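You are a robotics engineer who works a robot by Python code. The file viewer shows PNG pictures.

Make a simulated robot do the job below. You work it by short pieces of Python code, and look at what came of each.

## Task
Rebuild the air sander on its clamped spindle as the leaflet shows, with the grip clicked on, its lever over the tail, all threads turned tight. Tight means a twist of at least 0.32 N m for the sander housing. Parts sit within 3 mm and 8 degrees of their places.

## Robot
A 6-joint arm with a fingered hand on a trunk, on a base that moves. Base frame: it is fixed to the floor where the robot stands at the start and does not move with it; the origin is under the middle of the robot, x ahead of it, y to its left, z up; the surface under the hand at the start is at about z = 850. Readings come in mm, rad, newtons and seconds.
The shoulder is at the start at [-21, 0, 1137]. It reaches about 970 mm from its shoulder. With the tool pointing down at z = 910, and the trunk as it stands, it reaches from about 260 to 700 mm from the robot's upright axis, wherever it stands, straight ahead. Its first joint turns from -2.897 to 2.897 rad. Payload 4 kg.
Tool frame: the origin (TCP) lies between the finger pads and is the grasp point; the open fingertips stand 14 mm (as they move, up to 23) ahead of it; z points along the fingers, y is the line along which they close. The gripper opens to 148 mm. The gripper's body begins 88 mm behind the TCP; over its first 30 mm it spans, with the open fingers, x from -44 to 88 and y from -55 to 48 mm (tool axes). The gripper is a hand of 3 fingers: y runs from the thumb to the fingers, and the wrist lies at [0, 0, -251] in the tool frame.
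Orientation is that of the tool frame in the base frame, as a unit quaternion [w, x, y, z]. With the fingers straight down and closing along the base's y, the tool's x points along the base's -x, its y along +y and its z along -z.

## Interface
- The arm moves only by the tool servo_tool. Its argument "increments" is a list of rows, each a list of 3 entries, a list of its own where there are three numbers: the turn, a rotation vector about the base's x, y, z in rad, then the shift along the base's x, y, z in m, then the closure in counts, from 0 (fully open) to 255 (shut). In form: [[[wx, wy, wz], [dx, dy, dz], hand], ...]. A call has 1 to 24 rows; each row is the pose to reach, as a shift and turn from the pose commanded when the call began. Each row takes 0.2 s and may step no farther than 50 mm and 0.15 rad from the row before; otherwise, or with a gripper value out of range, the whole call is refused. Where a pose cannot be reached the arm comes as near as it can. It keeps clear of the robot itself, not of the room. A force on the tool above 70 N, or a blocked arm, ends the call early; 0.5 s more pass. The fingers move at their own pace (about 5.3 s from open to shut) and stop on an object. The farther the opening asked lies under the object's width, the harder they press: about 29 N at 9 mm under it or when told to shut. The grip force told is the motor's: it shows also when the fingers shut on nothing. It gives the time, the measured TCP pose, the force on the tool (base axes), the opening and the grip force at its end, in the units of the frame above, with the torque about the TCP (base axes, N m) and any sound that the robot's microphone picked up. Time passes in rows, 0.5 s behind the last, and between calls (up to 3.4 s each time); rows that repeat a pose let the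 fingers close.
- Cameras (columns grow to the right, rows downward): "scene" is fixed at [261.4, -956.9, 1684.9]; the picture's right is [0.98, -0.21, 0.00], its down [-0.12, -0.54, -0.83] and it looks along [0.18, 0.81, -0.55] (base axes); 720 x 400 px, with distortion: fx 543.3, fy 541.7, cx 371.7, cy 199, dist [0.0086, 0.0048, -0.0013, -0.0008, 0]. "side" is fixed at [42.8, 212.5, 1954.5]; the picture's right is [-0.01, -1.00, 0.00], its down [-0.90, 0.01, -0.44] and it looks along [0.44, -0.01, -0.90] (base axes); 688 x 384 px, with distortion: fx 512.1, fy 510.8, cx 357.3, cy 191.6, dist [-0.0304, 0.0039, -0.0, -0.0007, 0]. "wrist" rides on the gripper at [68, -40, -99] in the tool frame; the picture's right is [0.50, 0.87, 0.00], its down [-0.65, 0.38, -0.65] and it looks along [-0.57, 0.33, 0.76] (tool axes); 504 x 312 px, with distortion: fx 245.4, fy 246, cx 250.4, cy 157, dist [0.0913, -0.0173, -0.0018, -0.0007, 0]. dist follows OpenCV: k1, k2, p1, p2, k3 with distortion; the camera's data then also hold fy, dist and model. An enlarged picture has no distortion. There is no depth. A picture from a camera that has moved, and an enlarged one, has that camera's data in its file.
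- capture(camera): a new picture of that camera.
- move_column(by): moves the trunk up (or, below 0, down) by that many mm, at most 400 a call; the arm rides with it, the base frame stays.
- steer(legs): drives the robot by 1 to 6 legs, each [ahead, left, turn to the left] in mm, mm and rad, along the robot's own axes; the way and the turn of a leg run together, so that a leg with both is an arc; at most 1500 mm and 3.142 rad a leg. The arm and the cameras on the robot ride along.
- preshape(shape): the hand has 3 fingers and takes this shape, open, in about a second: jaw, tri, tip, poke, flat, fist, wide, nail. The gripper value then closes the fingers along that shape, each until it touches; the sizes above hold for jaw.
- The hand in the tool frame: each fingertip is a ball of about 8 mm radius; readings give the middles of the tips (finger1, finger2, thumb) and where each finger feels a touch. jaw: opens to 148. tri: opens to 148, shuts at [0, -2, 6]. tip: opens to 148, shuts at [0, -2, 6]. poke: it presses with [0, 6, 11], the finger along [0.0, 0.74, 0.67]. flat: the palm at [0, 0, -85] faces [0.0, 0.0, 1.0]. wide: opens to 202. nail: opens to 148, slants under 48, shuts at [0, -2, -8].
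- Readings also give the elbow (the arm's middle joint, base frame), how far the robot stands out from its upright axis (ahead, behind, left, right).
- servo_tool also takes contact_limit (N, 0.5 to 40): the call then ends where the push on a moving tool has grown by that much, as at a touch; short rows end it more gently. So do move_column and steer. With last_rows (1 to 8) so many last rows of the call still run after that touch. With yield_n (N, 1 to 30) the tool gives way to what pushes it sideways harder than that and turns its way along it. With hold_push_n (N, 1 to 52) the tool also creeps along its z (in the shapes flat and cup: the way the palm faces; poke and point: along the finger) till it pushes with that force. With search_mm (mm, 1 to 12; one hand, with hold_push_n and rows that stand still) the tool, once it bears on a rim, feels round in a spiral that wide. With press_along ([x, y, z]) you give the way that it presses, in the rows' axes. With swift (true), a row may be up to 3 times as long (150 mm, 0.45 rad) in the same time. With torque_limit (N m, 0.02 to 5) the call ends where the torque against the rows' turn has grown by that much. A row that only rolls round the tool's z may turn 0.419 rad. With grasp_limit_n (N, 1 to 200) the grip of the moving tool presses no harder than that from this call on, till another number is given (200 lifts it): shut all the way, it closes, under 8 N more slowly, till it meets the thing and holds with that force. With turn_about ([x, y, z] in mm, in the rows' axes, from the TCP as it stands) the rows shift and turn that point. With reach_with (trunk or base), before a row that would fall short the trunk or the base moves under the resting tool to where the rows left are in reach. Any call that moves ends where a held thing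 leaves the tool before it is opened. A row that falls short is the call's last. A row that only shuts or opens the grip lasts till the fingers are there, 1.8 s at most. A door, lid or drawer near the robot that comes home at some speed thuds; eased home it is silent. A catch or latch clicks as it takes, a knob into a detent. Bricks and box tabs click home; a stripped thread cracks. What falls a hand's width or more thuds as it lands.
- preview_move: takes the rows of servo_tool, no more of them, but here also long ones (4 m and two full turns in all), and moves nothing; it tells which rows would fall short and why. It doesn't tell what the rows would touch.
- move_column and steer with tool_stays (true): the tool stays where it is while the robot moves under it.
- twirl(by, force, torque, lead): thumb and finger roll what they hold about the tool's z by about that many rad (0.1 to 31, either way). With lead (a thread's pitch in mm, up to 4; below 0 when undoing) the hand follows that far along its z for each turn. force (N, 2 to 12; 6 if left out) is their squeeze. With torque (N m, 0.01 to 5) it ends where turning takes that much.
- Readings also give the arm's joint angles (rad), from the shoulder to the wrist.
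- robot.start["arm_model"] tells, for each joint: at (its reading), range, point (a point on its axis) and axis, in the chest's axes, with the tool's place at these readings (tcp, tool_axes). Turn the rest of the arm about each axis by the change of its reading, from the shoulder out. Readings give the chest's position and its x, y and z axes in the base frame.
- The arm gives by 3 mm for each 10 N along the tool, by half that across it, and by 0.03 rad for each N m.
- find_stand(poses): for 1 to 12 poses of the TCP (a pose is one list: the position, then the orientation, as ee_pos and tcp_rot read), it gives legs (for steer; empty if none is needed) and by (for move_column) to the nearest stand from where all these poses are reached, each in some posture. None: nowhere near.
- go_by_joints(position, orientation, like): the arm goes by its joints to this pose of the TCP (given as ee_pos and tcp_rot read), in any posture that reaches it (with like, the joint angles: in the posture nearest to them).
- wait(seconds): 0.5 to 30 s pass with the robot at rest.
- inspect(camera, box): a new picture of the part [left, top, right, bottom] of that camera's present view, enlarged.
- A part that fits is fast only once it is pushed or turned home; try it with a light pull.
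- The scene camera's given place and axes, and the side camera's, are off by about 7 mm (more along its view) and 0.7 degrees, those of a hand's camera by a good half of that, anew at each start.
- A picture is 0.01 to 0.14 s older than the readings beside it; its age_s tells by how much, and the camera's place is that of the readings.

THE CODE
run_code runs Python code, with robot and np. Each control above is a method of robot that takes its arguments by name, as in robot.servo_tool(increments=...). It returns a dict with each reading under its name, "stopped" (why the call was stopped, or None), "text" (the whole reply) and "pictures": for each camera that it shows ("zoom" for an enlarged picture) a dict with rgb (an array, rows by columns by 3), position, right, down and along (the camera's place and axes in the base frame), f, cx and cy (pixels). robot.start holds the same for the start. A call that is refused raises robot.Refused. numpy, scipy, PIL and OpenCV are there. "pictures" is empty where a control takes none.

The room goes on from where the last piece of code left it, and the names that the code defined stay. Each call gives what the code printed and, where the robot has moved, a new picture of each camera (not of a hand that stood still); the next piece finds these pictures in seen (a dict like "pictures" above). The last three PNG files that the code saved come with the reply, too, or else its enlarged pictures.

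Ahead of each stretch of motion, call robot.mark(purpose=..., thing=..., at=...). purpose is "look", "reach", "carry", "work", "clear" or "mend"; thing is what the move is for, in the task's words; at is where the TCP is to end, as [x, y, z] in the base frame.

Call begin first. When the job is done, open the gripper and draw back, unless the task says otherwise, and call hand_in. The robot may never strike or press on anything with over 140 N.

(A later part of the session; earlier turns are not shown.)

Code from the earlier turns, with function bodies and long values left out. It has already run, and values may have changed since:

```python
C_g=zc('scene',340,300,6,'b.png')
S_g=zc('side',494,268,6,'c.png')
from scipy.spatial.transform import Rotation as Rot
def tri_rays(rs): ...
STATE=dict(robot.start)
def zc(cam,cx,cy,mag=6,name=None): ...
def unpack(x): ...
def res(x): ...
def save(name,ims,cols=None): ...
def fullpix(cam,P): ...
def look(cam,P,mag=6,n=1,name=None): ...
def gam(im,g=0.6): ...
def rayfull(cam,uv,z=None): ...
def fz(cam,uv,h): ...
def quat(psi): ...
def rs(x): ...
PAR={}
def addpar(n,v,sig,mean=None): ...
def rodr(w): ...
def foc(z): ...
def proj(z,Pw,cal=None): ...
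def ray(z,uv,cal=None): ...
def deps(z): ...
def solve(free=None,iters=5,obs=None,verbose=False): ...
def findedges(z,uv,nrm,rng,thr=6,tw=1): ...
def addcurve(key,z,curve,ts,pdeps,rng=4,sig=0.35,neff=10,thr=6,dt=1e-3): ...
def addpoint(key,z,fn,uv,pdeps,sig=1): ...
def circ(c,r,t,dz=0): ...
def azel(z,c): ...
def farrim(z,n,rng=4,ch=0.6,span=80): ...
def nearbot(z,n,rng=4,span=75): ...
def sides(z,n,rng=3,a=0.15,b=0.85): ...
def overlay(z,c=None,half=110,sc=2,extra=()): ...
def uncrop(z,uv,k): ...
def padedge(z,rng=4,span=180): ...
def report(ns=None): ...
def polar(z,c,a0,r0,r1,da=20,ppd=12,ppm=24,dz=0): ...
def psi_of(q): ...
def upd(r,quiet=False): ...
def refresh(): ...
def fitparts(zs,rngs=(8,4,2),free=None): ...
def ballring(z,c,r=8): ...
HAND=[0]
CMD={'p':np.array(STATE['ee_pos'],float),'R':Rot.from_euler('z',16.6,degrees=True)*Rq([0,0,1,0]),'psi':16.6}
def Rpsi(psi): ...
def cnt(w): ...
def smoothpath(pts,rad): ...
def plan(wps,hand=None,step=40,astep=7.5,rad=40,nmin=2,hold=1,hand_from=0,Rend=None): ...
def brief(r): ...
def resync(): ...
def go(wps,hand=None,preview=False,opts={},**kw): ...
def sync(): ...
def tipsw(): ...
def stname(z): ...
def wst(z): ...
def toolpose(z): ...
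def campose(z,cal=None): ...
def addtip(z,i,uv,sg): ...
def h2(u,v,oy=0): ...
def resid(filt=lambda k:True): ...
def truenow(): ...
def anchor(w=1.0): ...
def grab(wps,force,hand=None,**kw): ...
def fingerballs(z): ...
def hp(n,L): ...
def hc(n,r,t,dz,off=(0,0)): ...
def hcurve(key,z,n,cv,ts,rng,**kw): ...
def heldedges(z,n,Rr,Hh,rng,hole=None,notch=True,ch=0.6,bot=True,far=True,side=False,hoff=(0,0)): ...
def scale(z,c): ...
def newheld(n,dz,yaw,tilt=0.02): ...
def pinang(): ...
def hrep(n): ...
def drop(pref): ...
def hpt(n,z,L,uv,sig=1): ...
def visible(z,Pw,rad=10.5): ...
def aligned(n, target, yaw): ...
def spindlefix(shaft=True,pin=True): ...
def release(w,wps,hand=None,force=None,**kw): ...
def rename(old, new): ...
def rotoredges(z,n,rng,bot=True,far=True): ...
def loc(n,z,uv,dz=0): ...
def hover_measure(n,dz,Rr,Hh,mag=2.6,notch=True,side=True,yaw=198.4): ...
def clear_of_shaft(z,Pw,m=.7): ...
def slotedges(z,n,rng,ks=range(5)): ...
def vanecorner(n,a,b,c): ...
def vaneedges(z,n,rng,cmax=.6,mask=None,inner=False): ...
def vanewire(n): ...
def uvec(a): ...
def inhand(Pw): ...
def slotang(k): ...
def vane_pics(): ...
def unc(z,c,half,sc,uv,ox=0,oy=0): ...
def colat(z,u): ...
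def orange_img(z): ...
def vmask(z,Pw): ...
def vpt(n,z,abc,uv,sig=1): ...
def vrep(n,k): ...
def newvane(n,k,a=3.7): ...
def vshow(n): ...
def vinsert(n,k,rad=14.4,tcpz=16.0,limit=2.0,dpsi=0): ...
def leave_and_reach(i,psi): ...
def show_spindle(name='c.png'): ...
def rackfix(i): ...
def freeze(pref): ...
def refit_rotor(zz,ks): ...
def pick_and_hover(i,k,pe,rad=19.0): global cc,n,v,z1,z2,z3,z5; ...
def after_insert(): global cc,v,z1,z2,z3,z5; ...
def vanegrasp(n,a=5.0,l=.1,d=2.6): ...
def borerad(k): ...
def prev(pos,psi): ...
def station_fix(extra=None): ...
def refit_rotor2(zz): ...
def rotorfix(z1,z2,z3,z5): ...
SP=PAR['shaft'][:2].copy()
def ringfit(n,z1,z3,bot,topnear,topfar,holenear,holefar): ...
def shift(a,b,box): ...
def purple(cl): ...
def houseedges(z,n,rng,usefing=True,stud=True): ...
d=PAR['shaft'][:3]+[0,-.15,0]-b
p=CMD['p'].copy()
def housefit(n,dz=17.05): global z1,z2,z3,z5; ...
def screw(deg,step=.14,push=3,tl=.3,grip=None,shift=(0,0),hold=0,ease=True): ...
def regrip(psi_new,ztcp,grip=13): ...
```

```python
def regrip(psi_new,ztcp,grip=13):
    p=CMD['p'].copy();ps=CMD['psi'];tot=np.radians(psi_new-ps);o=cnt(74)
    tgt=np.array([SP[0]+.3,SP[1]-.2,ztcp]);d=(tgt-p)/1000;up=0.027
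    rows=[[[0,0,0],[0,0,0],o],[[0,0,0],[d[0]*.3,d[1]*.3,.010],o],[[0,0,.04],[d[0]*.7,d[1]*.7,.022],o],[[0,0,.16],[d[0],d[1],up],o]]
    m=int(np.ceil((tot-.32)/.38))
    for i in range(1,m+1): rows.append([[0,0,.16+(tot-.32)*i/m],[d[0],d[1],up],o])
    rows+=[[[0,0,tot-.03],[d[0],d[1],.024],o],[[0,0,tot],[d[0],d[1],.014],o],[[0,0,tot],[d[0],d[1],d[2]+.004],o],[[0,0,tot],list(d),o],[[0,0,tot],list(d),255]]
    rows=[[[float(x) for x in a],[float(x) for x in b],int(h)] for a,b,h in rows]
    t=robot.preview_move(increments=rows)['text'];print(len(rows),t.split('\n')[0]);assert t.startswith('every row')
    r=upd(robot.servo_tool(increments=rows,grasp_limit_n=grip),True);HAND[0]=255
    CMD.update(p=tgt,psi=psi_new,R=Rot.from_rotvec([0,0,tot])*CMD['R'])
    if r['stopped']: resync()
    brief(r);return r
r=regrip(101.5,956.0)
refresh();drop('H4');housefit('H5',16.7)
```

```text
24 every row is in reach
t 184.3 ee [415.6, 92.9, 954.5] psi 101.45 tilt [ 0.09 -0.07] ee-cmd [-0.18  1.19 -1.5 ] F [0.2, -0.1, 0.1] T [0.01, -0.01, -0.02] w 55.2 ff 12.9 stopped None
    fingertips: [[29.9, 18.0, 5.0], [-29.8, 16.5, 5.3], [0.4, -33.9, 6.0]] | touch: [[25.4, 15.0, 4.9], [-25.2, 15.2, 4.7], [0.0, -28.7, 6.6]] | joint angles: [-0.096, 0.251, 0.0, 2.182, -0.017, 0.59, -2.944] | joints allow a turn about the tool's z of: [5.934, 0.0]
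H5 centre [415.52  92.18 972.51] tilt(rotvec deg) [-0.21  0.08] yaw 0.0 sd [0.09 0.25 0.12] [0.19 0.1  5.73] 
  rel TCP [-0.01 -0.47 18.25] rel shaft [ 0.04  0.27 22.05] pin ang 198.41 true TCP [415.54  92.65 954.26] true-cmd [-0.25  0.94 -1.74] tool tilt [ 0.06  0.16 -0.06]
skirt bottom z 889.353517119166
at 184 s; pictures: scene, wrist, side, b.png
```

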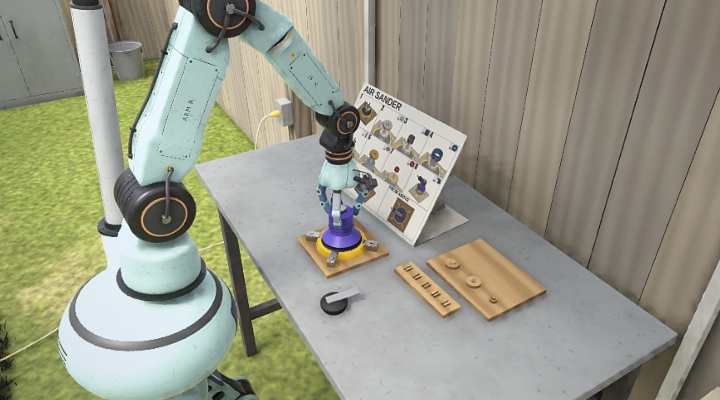

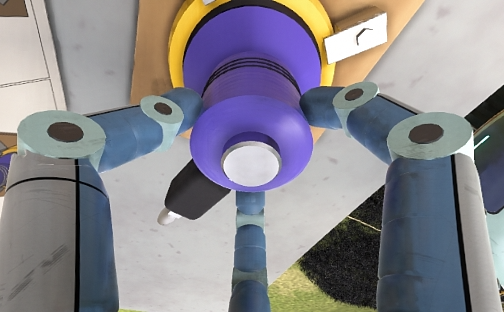

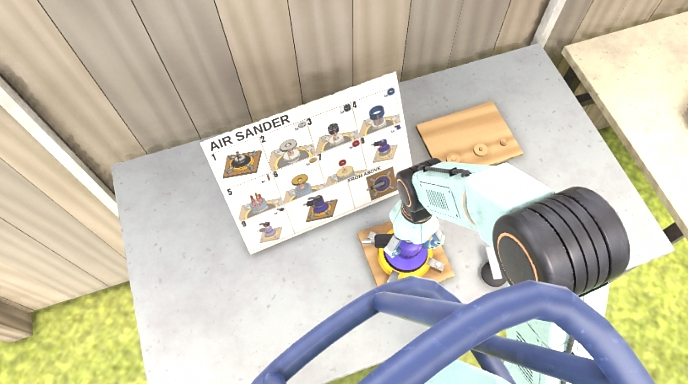

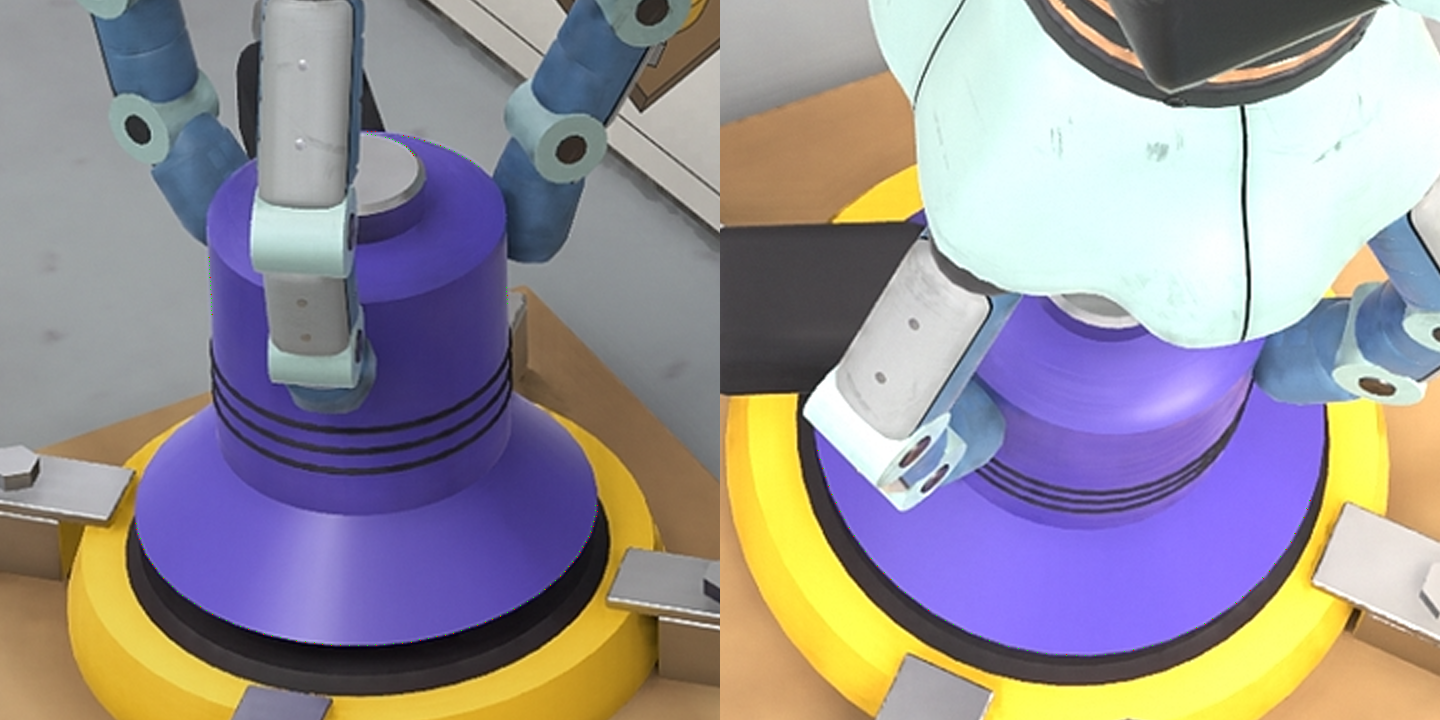

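```python
CMD['p'][:2]=SP+[0,.4]
r=screw(165,grip=13,tl=.28)
if not r['stopped'] and r['wrist_torque'][2]<.15: r=screw(165,grip=13,tl=.22)
refresh();drop('H5');housefit('H6',18.2)
```

```text
t 188.9 ee [415.4, 91.1, 953.5] psi -63.34 tilt [-0.04  0.16] ee-cmd [-0.19 -0.42  0.81] F [0.2, -0.1, 2.7] T [0.04, 0.01, 0.02] w 55.2 ff 13.2 stopped None
    fingertips: [[30.7, 18.6, 5.3], [-29.8, 16.5, 5.3], [0.4, -33.9, 6.0]] | touch: [[25.7, 14.9, 6.0], [-25.8, 14.7, 5.1], [0.5, -28.7, 6.0]] | joint angles: [-0.098, 0.253, 0.0, 2.185, -0.026, 0.583, -0.056] | joints allow a turn about the tool's z of: [2.967, -2.967]
t 193.6 ee [415.2, 91.0, 952.9] psi 131.59 tilt [ 0.06 -0.15] ee-cmd [-0.08 -1.25  0.9 ] F [-0.1, 1.0, 3.0] T [0.01, -0.01, 0.07] w 55.2 ff 13.2 stopped None
    fingertips: [[30.5, 17.9, 4.2], [-29.8, 16.5, 5.3], [0.4, -33.9, 6.0]] | touch: [[25.7, 15.3, 5.3], [-25.4, 14.8, 5.2], [0.2, -28.5, 5.7]] | joint angles: [-0.096, 0.255, 0.0, 2.183, -0.014, 0.581, 2.813] | joints allow a turn about the tool's z of: [0.175, -5.76]
H6 centre [415.32  91.91 971.22] tilt(rotvec deg) [-0.04 -0.03] yaw 0.0 sd [0.15 0.1  0.08] [0.11 0.14 5.73] 
  rel TCP [ 0.31 -0.53 18.68] rel shaft [-0.17  0.   20.76] pin ang 198.41 true TCP [415.01  92.44 952.54] true-cmd [-0.28  0.18  0.54] tool tilt [0.16 0.09 0.09]
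skirt bottom z 888.0663022332834
at 194 s; pictures: scene, wrist, side, b.png
```

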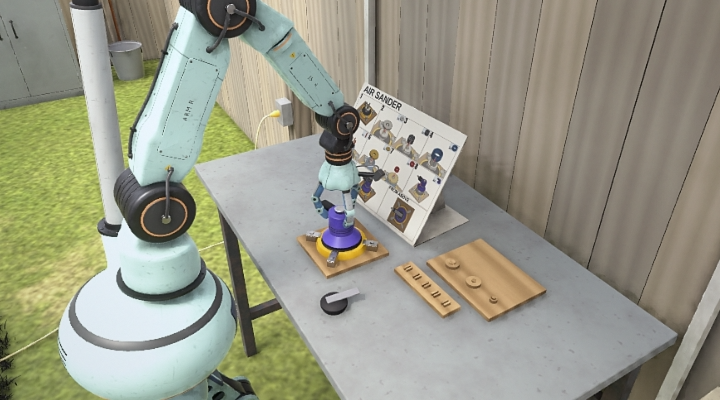

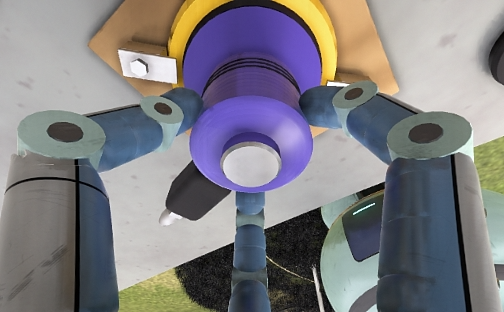

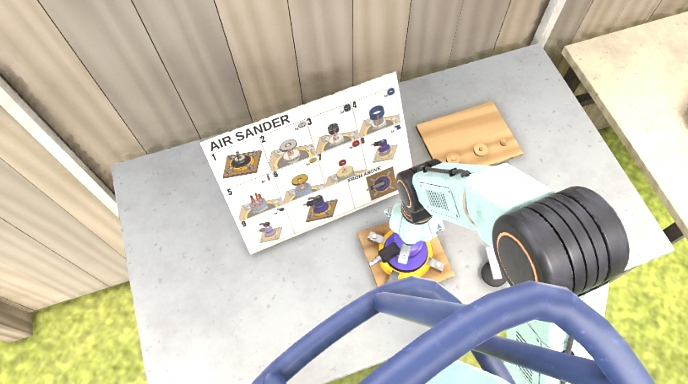

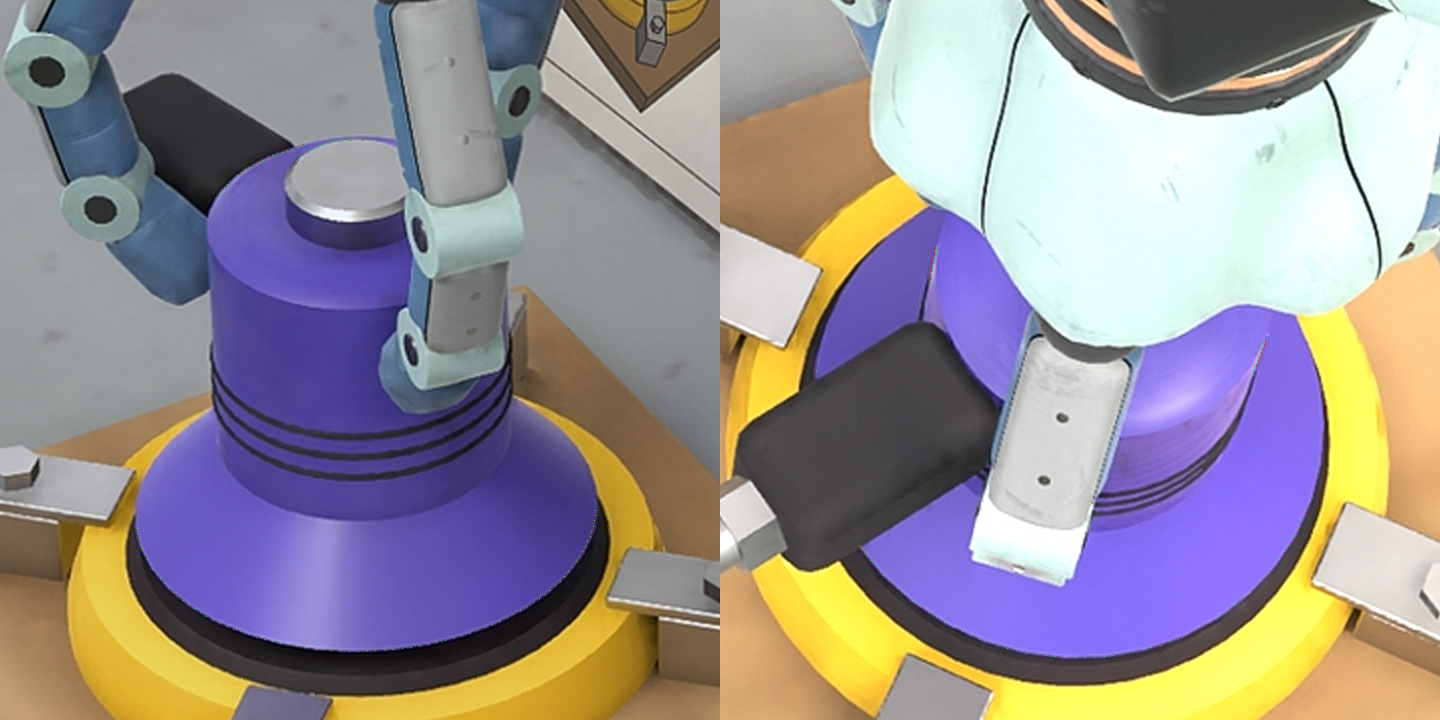

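```python
anchor(.6)
r=regrip(48,953.5)
assert not r['stopped'] and 53<r['grip_width']<57
CMD['p'][:2]=SP
r=screw(138,grip=13,tl=.28)
if not r['stopped'] and r['wrist_torque'][2]<.15: r=screw(138,grip=13,tl=.22)
refresh();drop('H6');housefit('H7',18)
```

```text
21 every row is in reach
t 200.0 ee [416.1, 92.8, 952.4] psi 48.41 tilt [ 0.09 -0.21] ee-cmd [ 0.32  1.09 -1.1 ] F [-0.2, 0.0, 0.3] T [-0.01, -0.02, 0.02] w 55.6 ff 12.7 stopped None
    fingertips: [[30.9, 18.0, 4.9], [-30.1, 18.1, 5.4], [0.5, -34.0, 5.6]] | touch: [[26.7, 15.2, 4.5], [-26.2, 15.4, 4.2], [0.8, -29.1, 4.0]] | joint angles: [-0.093, 0.257, 0.0, 2.182, -0.012, 0.585, -2.026] | joints allow a turn about the tool's z of: [4.887, -0.873]
t 204.0 ee [415.8, 92.3, 952.5] psi -89.68 tilt [0.16 0.  ] ee-cmd [0.32 0.39 0.63] F [-2.4, 1.3, 2.1] T [-0.01, -0.04, 0.02] w 55.8 ff 13.1 stopped None
    fingertips: [[31.3, 17.0, 5.2], [-30.5, 16.8, 5.8], [0.5, -34.0, 5.6]] | touch: [[25.9, 15.3, 5.0], [-26.0, 15.7, 4.9], [1.3, -28.6, 5.1]] | joint angles: [-0.096, 0.258, 0.0, 2.183, -0.021, 0.581, 0.396] | joints allow a turn about the tool's z of: [2.618, -3.316]
t 208.0 ee [416.1, 93.2, 950.5] psi 132.20 tilt [0.15 0.06] ee-cmd [0.62 1.29 0.63] F [-1.4, 2.9, 2.1] T [0.0, -0.02, 0.05] w 56.1 ff 12.8 stopped None
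    fingertips: [[30.3, 16.6, 5.1], [-30.2, 17.8, 5.5], [0.5, -34.0, 5.6]] | touch: [[25.7, 14.7, 4.6], [-25.7, 15.1, 4.8], [1.5, -29.0, 5.7]] | joint angles: [-0.096, 0.26, 0.0, 2.182, -0.019, 0.581, 2.806] | joints allow a turn about the tool's z of: [0.175, -5.76]
H7 centre [415.33  92.   969.96] tilt(rotvec deg) [-0.   -0.08] yaw 0.0 sd [0.15 0.1  0.07] [0.1  0.15 5.73] 
  rel TCP [-0.15 -0.27 19.13] rel shaft [-0.16  0.1  19.5 ] pin ang 198.41 true TCP [415.48  92.28 950.83] true-cmd [-0.    0.37  0.96] tool tilt [0.01 0.14 0.2 ]
skirt bottom z 886.8026840535863
at 208 s; pictures: scene, wrist, side, b.png
```

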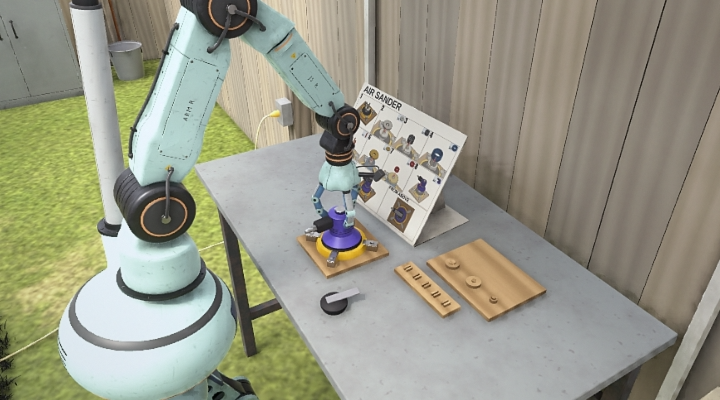

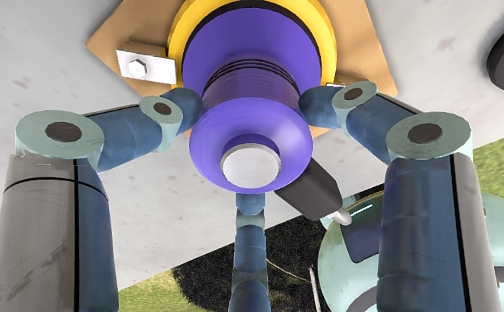

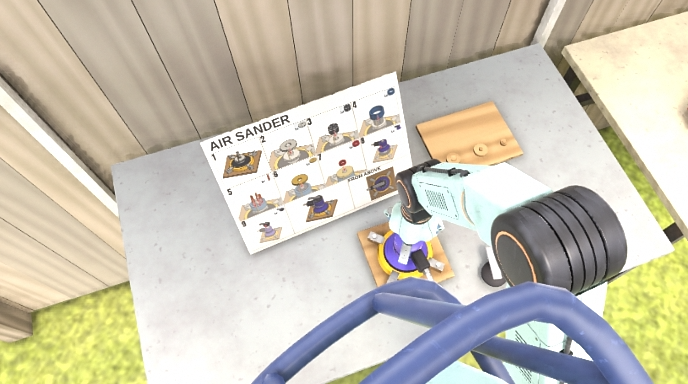

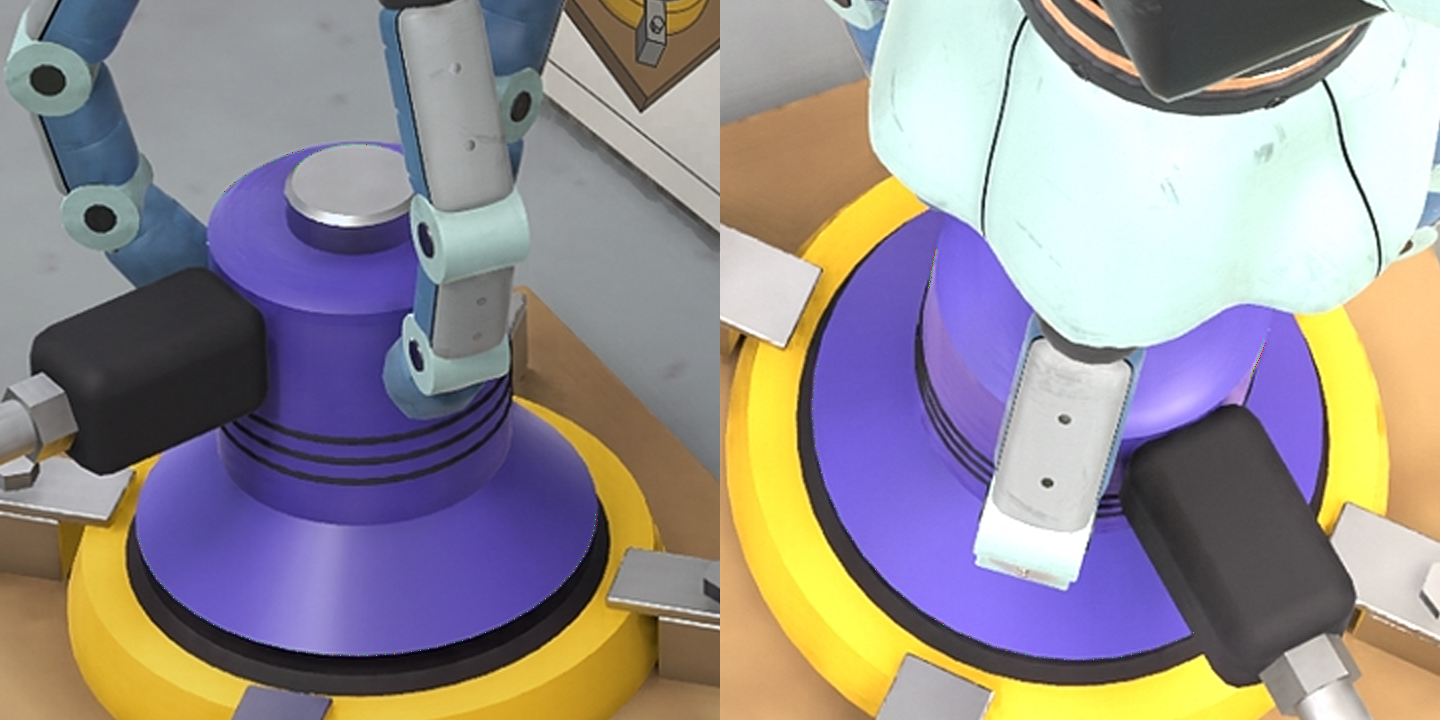

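```python
CMD['p'][:2]=SP+[.2,0]
r=regrip(100.5,952.0)
assert not r['stopped'] and 53<r['grip_width']<57
CMD['p'][:2]=SP
r=screw(164,grip=13,tl=.28)
if not r['stopped'] and r['wrist_torque'][2]<.15: r=screw(164,grip=13,tl=.22)
refresh();drop('H7');housefit('H8',18)
```

```text
24 every row is in reach
t 215.2 ee [416.8, 91.5, 950.4] psi 100.55 tilt [ 0.1  -0.23] ee-cmd [ 1.02 -0.21 -1.6 ] F [-0.2, -0.4, -0.4] T [-0.01, -0.02, -0.04] w 55.3 ff 13.1 stopped None
    fingertips: [[29.7, 16.8, 6.3], [-31.1, 17.9, 7.0], [0.5, -34.0, 5.6]] | touch: [[25.4, 15.2, 6.0], [-26.9, 15.0, 6.3], [-1.0, -28.7, 5.3]] | joint angles: [-0.093, 0.258, 0.0, 2.182, -0.016, 0.583, -2.932] | joints allow a turn about the tool's z of: [5.934, 0.0]
t 219.6 ee [415.3, 91.0, 950.8] psi -40.75 tilt [ 0. -0.] ee-cmd [-0.18 -0.91  0.15] F [-2.7, 1.4, 0.5] T [0.01, 0.01, 0.16] w 56.0 ff 12.6 stopped stopped in row 20: the torque grew by the amount asked; the commanded pose is now the measured one
    fingertips: [[29.6, 18.2, 6.3], [-31.2, 18.2, 4.6], [0.5, -34.0, 5.6]] | touch: [[26.1, 15.7, 6.6], [-25.5, 15.0, 4.7], [-1.0, -28.9, 5.4]] | joint angles: [-0.096, 0.26, 0.0, 2.185, -0.021, 0.579, -0.457] | joints allow a turn about the tool's z of: [3.491, -2.443] | stopped in row 20: the torque grew by the amount asked; the commanded pose is now the measured one
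H8 centre [415.87  91.8  969.67] tilt(rotvec deg) [0.11 0.57] yaw 0.0 sd [0.14 0.11 0.08] [0.1  0.13 5.73] 
  rel TCP [-1.88  0.9  21.28] rel shaft [ 0.39 -0.11 19.21] pin ang 198.41 true TCP [417.75  90.9  948.39] true-cmd [ 2.26 -1.01 -2.26] tool tilt [-0.03 -0.2   0.56]
skirt bottom z 886.5131573225368
at 220 s; pictures: scene, wrist, side, b.png
```

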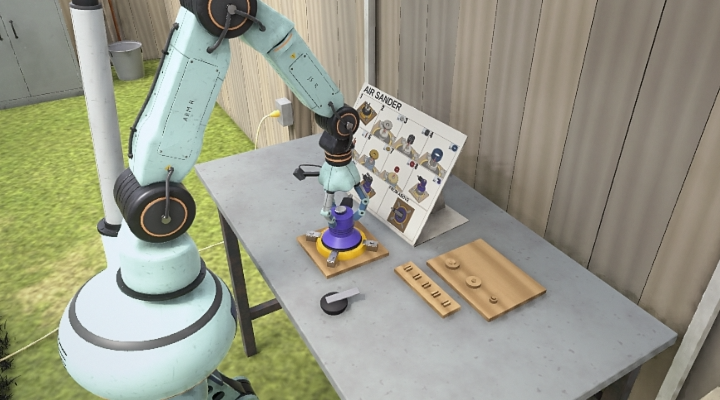

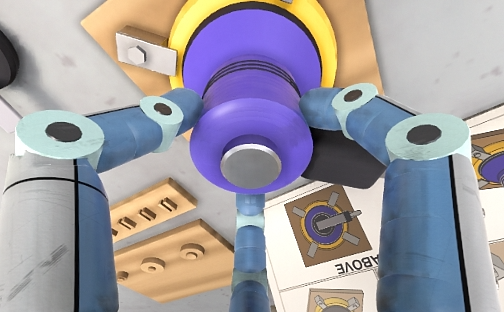

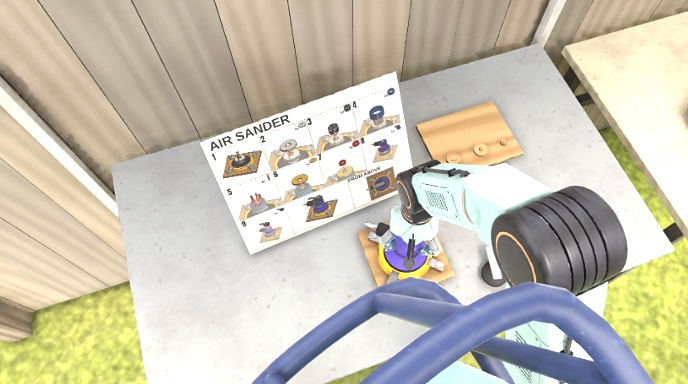

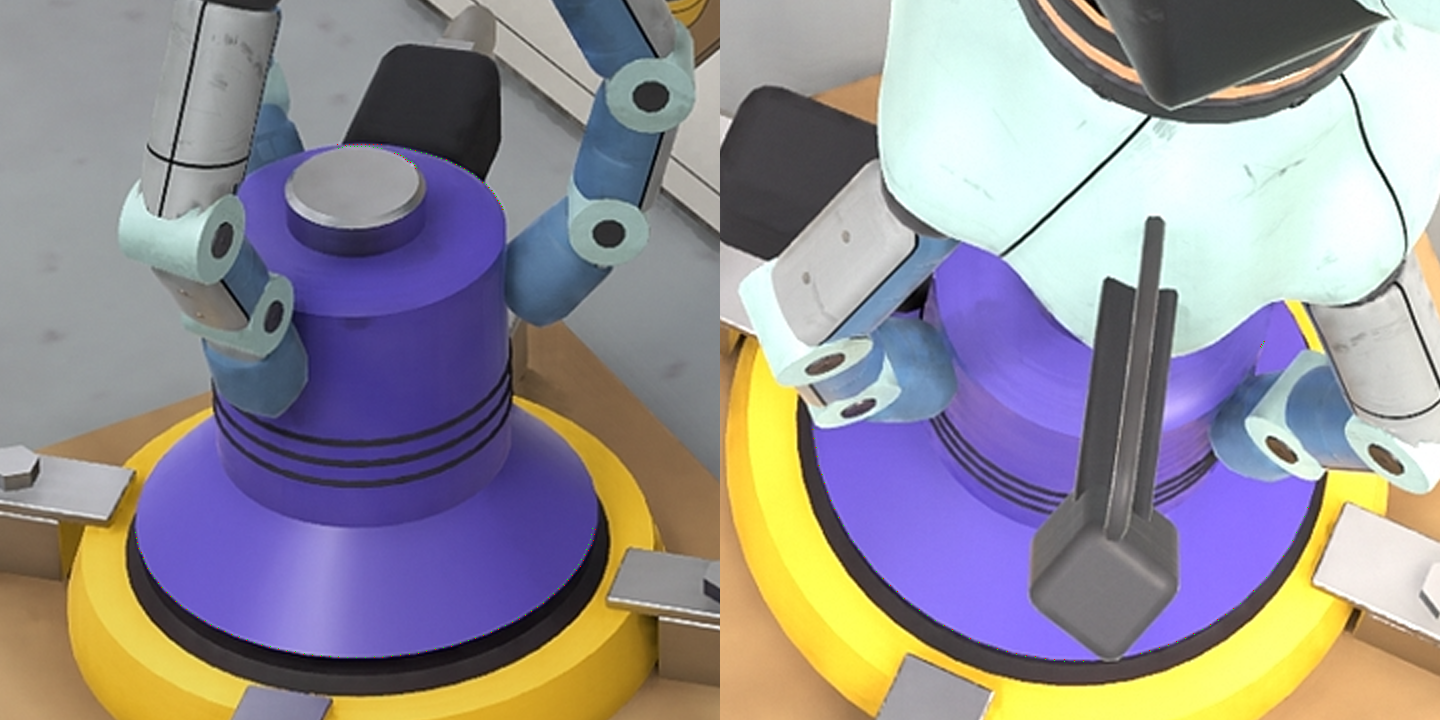

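```python
resync();CMD['p'][:2]=SP
def tailang():
    z=look('side',[SP[0]+35,SP[1]+60,947],6);return z
ta0=tailang()
for i in range(8):
    r=screw(4,step=.025,push=0,tl=.4,grip=22,hold=1)
    if r['wrist_torque'][2]>=.42 or r['stopped'] or 'heard' in r['text']: break
refresh();ta1=tailang();save('a.png',[ta0['rgb'],ta1['rgb']],1)
```

```text
t 220.4 ee [415.7, 90.7, 950.6] psi -44.52 tilt [0.15 0.06] ee-cmd [ 0.22 -1.21 -0.2 ] F [-0.7, 0.2, -0.7] T [0.04, 0.0, 0.4] w 55.5 ff 21.9 stopped None
    fingertips: [[31.1, 16.5, 5.7], [-29.1, 19.5, 5.7], [0.5, -34.0, 5.6]] | touch: [[27.4, 13.7, 5.8], [-25.1, 17.4, 4.5], [0.4, -29.2, 5.3]] | joint angles: [-0.096, 0.26, 0.0, 2.185, -0.023, 0.579, -0.391] | joints allow a turn about the tool's z of: [3.316, -2.618]
t 221.3 ee [415.8, 90.7, 950.6] psi -48.05 tilt [ 0.1  -0.05] ee-cmd [ 0.32 -1.21 -0.2 ] F [-2.7, 1.1, 0.3] T [0.01, 0.0, 0.53] w 55.3 ff 21.8 stopped None
    fingertips: [[30.6, 15.7, 5.9], [-29.1, 19.5, 5.7], [0.5, -34.0, 5.6]] | touch: [[27.7, 13.5, 6.3], [-25.2, 17.1, 5.0], [0.3, -29.1, 4.6]] | joint angles: [-0.094, 0.26, 0.0, 2.185, -0.021, 0.578, -0.333] | joints allow a turn about the tool's z of: [3.316, -2.618]
at 221 s; pictures: scene, wrist, side, a.png
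```

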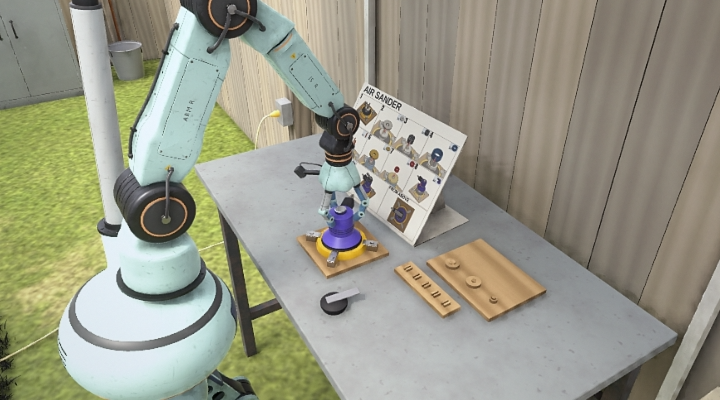

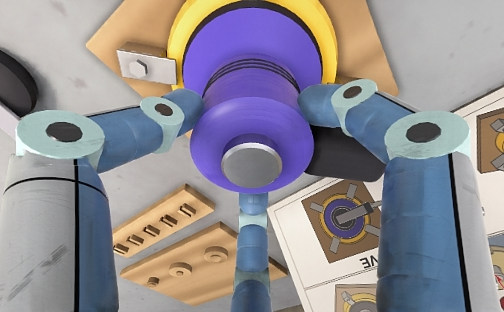

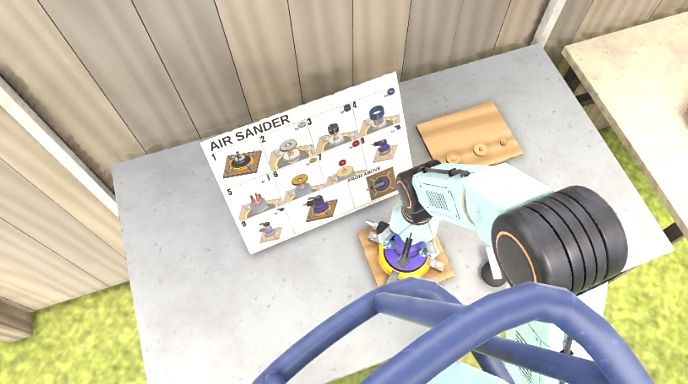

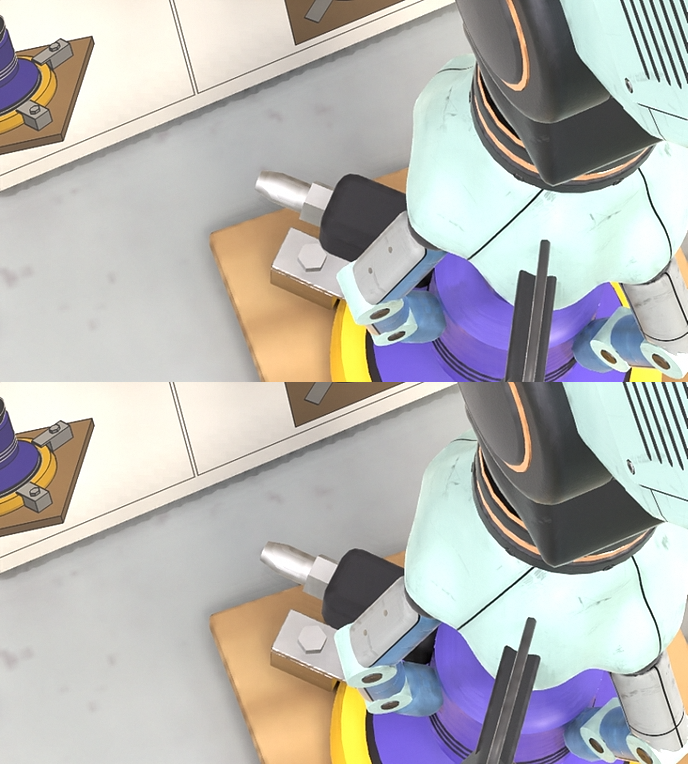

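```python
g0=np.array([362,-105,868.])
GS=look('side',g0+[15,0,0],6,n=3);GC=look('scene',g0+[15,0,0],6,n=3)
print([PAR['lev%d'%i] for i in (1,2,3,4)])
lv=(PAR['lev1']+PAR['lev2']-PAR['lev3']-PAR['lev4'])/2;print(np.degrees(np.arctan2(lv[1],lv[0])))
save('a.png',[gam(overlay(z,g0+[12,0,0],125,3),.6) for z in (GS,GC)])
print(tri_rays([ray(S_g,(346,223)),ray(C_g,(323,209))]))
zl=look('wrist',[560,130,900],4);save('b.png',overlay(zl))
zl2=zc('side',270,232,6);save('c.png',overlay(zl2,sc=2)[150:650,400:1376])
```

```text
[array([419.42, -87.15, 880.79]), array([ 422.48, -106.18,  880.78]), array([ 350.37, -115.78,  874.18]), array([347.8 , -96.18, 874.18])]
7.387222399426015
(array([ 364.51, -103.5 ,  864.24]), [0.44, 0.44])
at 221 s; pictures: a.png, b.png, c.png
```

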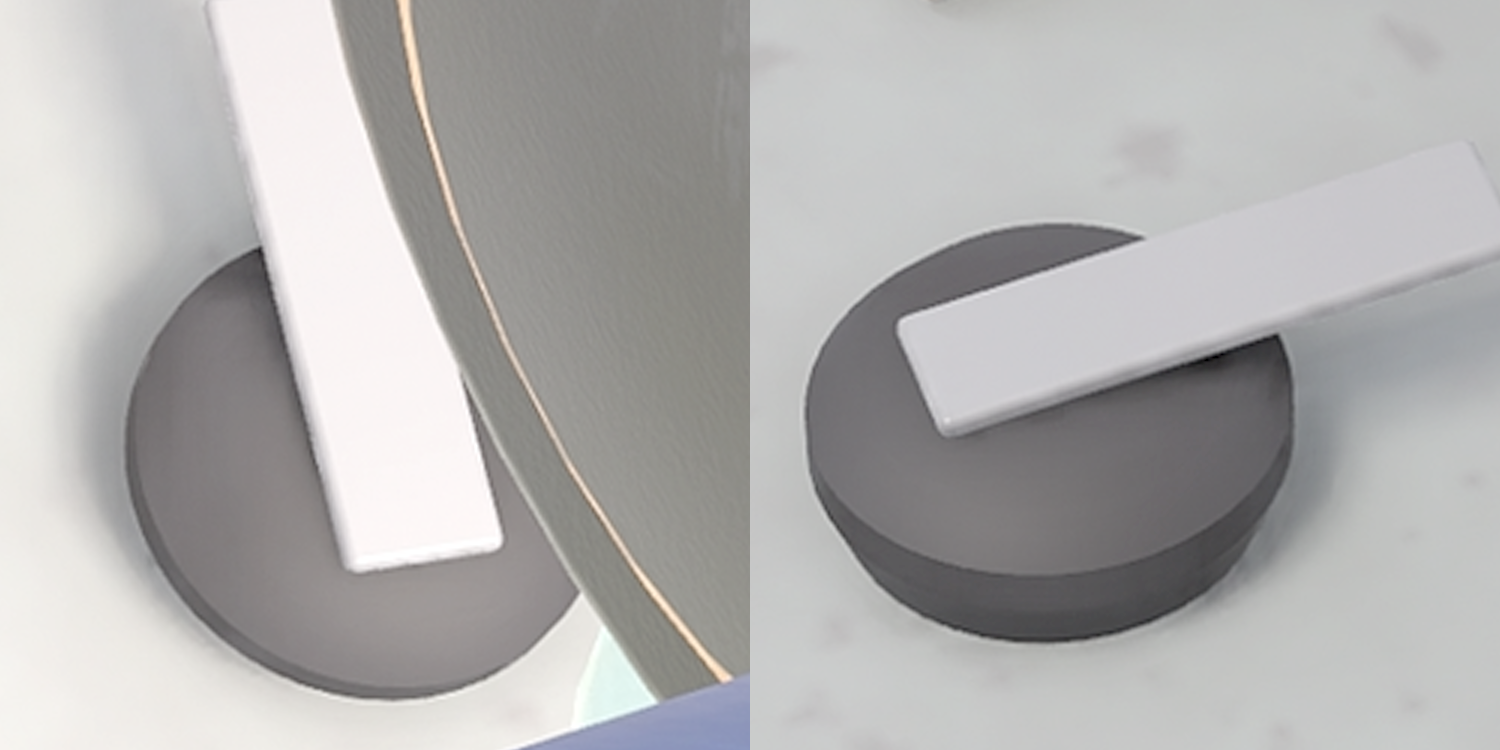

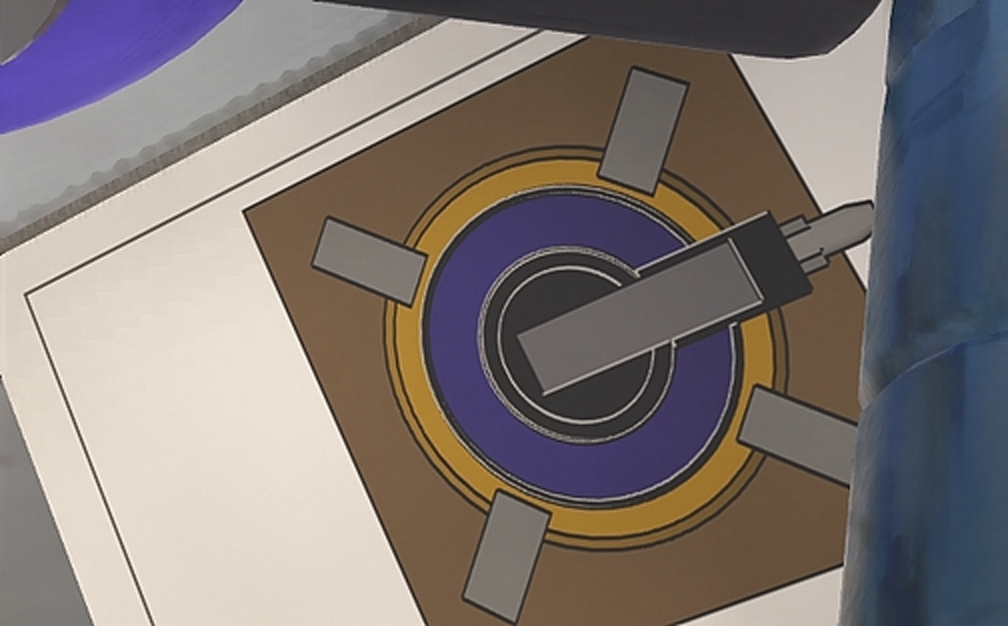

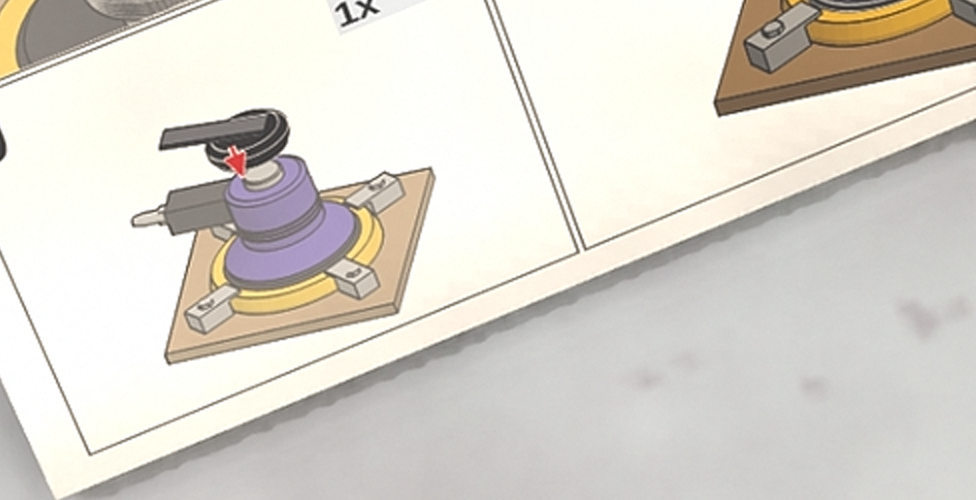

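```python
drop('H8')
addpar('gdim',[30.3,27,-14],[1,2,3])
addpar('G0',[364.5,-103.6,865,0,0,np.radians(7.4)],[3,3,3,1e-5,1e-5,1e-5])
def dark(cl): return (cl.max(1)<135)&(np.ptp(cl,axis=1)<22)
def gripedges(z,n,rng,usefing=True,low=False,near=False):
    az,el=azel(z,PAR[n]);D=lambda:PAR['gdim'];s=scale(z,PAR[n])
    items=[('rim',lambda t:hc(n,D()[0],t,0),az+np.radians(np.linspace(85,275,100)),6)]
    if near: items.append(('near',lambda t:hc(n,D()[0],t,0),az+np.radians(np.linspace(-60,60,60)),2.5))
    if low: items.append(('low',lambda t:hc(n,D()[1],t,D()[2]),az+np.radians(np.linspace(-45,45,40)),6))
    for nm,cv,ts,thr in items:
        Pw=cv(ts);ok=visible(z,Pw,11.5) if usefing else np.ones(len(ts),bool)
        cen=hp(n,[0,0,0]);Pi=Pw.copy();Pi[:,:2]+=(cen[:2]-Pw[:,:2])*(rng+2)/30;ok&=dark(colat(z,proj(z,Pi)))
        if nm!='low': ok&=np.abs((ts-PAR[n][5]+np.pi)%(2*np.pi)-np.pi)>.45
        if z['cam']=='scene' and nm=='rim': ok&=np.abs(ts-az-np.pi)>.7
        if ok.sum()>3: addcurve(n+'_'+nm,z,cv,ts[ok],[n,'gdim'],max(2,rng*s),sig=.5,thr=thr)
for rng in (2,1,.6):
    gripedges(S_g,'G0',rng,False);gripedges(GC,'G0',rng,False,True,True);solve(iters=3,free=['G0','gdim'])
print(PAR['G0'],PAR['gdim']);resid(lambda k:k[0].startswith('G0'))
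CMD['p'][2]=950.5;CMD['psi']=-48.4;CMD['R']=Rpsi(-48.4)
p=CMD['p'].copy();ps=CMD['psi']
robot.mark(purpose='clear',thing='sander housing',at=[float(p[0]),float(p[1]),1000])
r=release(76,[[p[0],p[1],1000,ps]],step=25,hold=0)
c=PAR['G0'][:3].copy()
robot.mark(purpose='reach',thing='grip with lever',at=[float(c[0]),float(c[1]),868])
wp=[[385,-20,1005,-62],[c[0],c[1],960,-72],[c[0],c[1],930,-72],[c[0],c[1],900,-72]]
go(wp,cnt(78),rad=[50,30,10],step=32,preview=True)
r=go(wp,cnt(78),rad=[50,30,10],step=32)
refresh()
z1=look('wrist',c,2.0)
for rng in (2.5,1.5,.8,.5):
    gripedges(z1,'G0',rng,near=rng<1);solve(iters=2,free=[wst(z1)])
solve(iters=2,free=[wst(z1),'G0','gdim'])
print('true-cmd',truenow()[0]-CMD['p'],PAR['G0'],PAR['gdim']);resid(lambda k:k[1]==z1['id'])
save('a.png',gam(overlay(z1),.7))
ZH=[look('side',[SP[0]+15,SP[1]+25,935],5.5),look('scene',[SP[0]+10,SP[1]+15,930],6)];save('b.png',[z['rgb'] for z in ZH],1)
```

```text
[ 364.62 -103.85  865.3     0.      0.      0.13] [ 29.38  26.13 -14.6 ]
('G0_rim', 3) 71 rms 0.15 med -0.06; ('G0_rim', 374) 29 rms 0.14 med 0.02; ('G0_near', 374) 60 rms 0.12 med 0.01; ('G0_low', 374) 40 rms 0.16 med 0.02; 
t 223.3 ee [417.0, 91.9, 1000.6] psi -48.67 tilt [ 0. -0.] ee-cmd [ 1.52 -0.01  0.6 ] F [0.2, -0.5, 0.1] T [0.01, 0.0, 0.02] w 75.3 ff 0.0 stopped None
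    fingertips: [[40.2, 24.0, 6.1], [-39.1, 22.3, 5.7], [0.2, -45.9, 5.8]] | joint angles: [-0.096, 0.157, 0.0, 2.149, -0.017, 0.716, -0.321] | joints allow a turn about the tool's z of: [3.316, -2.618]
12 every row is in reach
fingertips at the last pose, as now bent (base frame): [[375.0, -59.0, 894.0], [399.0, -136.0, 894.0], [321.0, -118.0, 894.0]]
t 225.9 ee [365.1, -105.7, 899.8] psi -72.18 tilt [0.23 0.12] ee-cmd [ 0.48 -1.85 -0.2 ] F [0.1, 0.6, 0.7] T [0.02, -0.01, 0.03] w 76.6 ff 0.0 stopped None
    fingertips: [[40.2, 24.0, 6.1], [-39.1, 22.3, 5.7], [0.2, -45.9, 5.8]] | joint angles: [0.45, 0.284, 0.0, 2.44, 0.164, 0.318, -0.623] | joints allow a turn about the tool's z of: [3.665, -2.269]
true-cmd [ 0.16 -1.07 -0.63] [ 364.62 -103.86  865.31    0.      0.      0.13] [ 29.38  26.13 -14.6 ]
('G0_rim', 380) 67 rms 0.22 med -0.06; ('G0_near', 380) 29 rms 1.40 med -0.05;
at 226 s; pictures: scene, wrist, side, a.png, b.png
```

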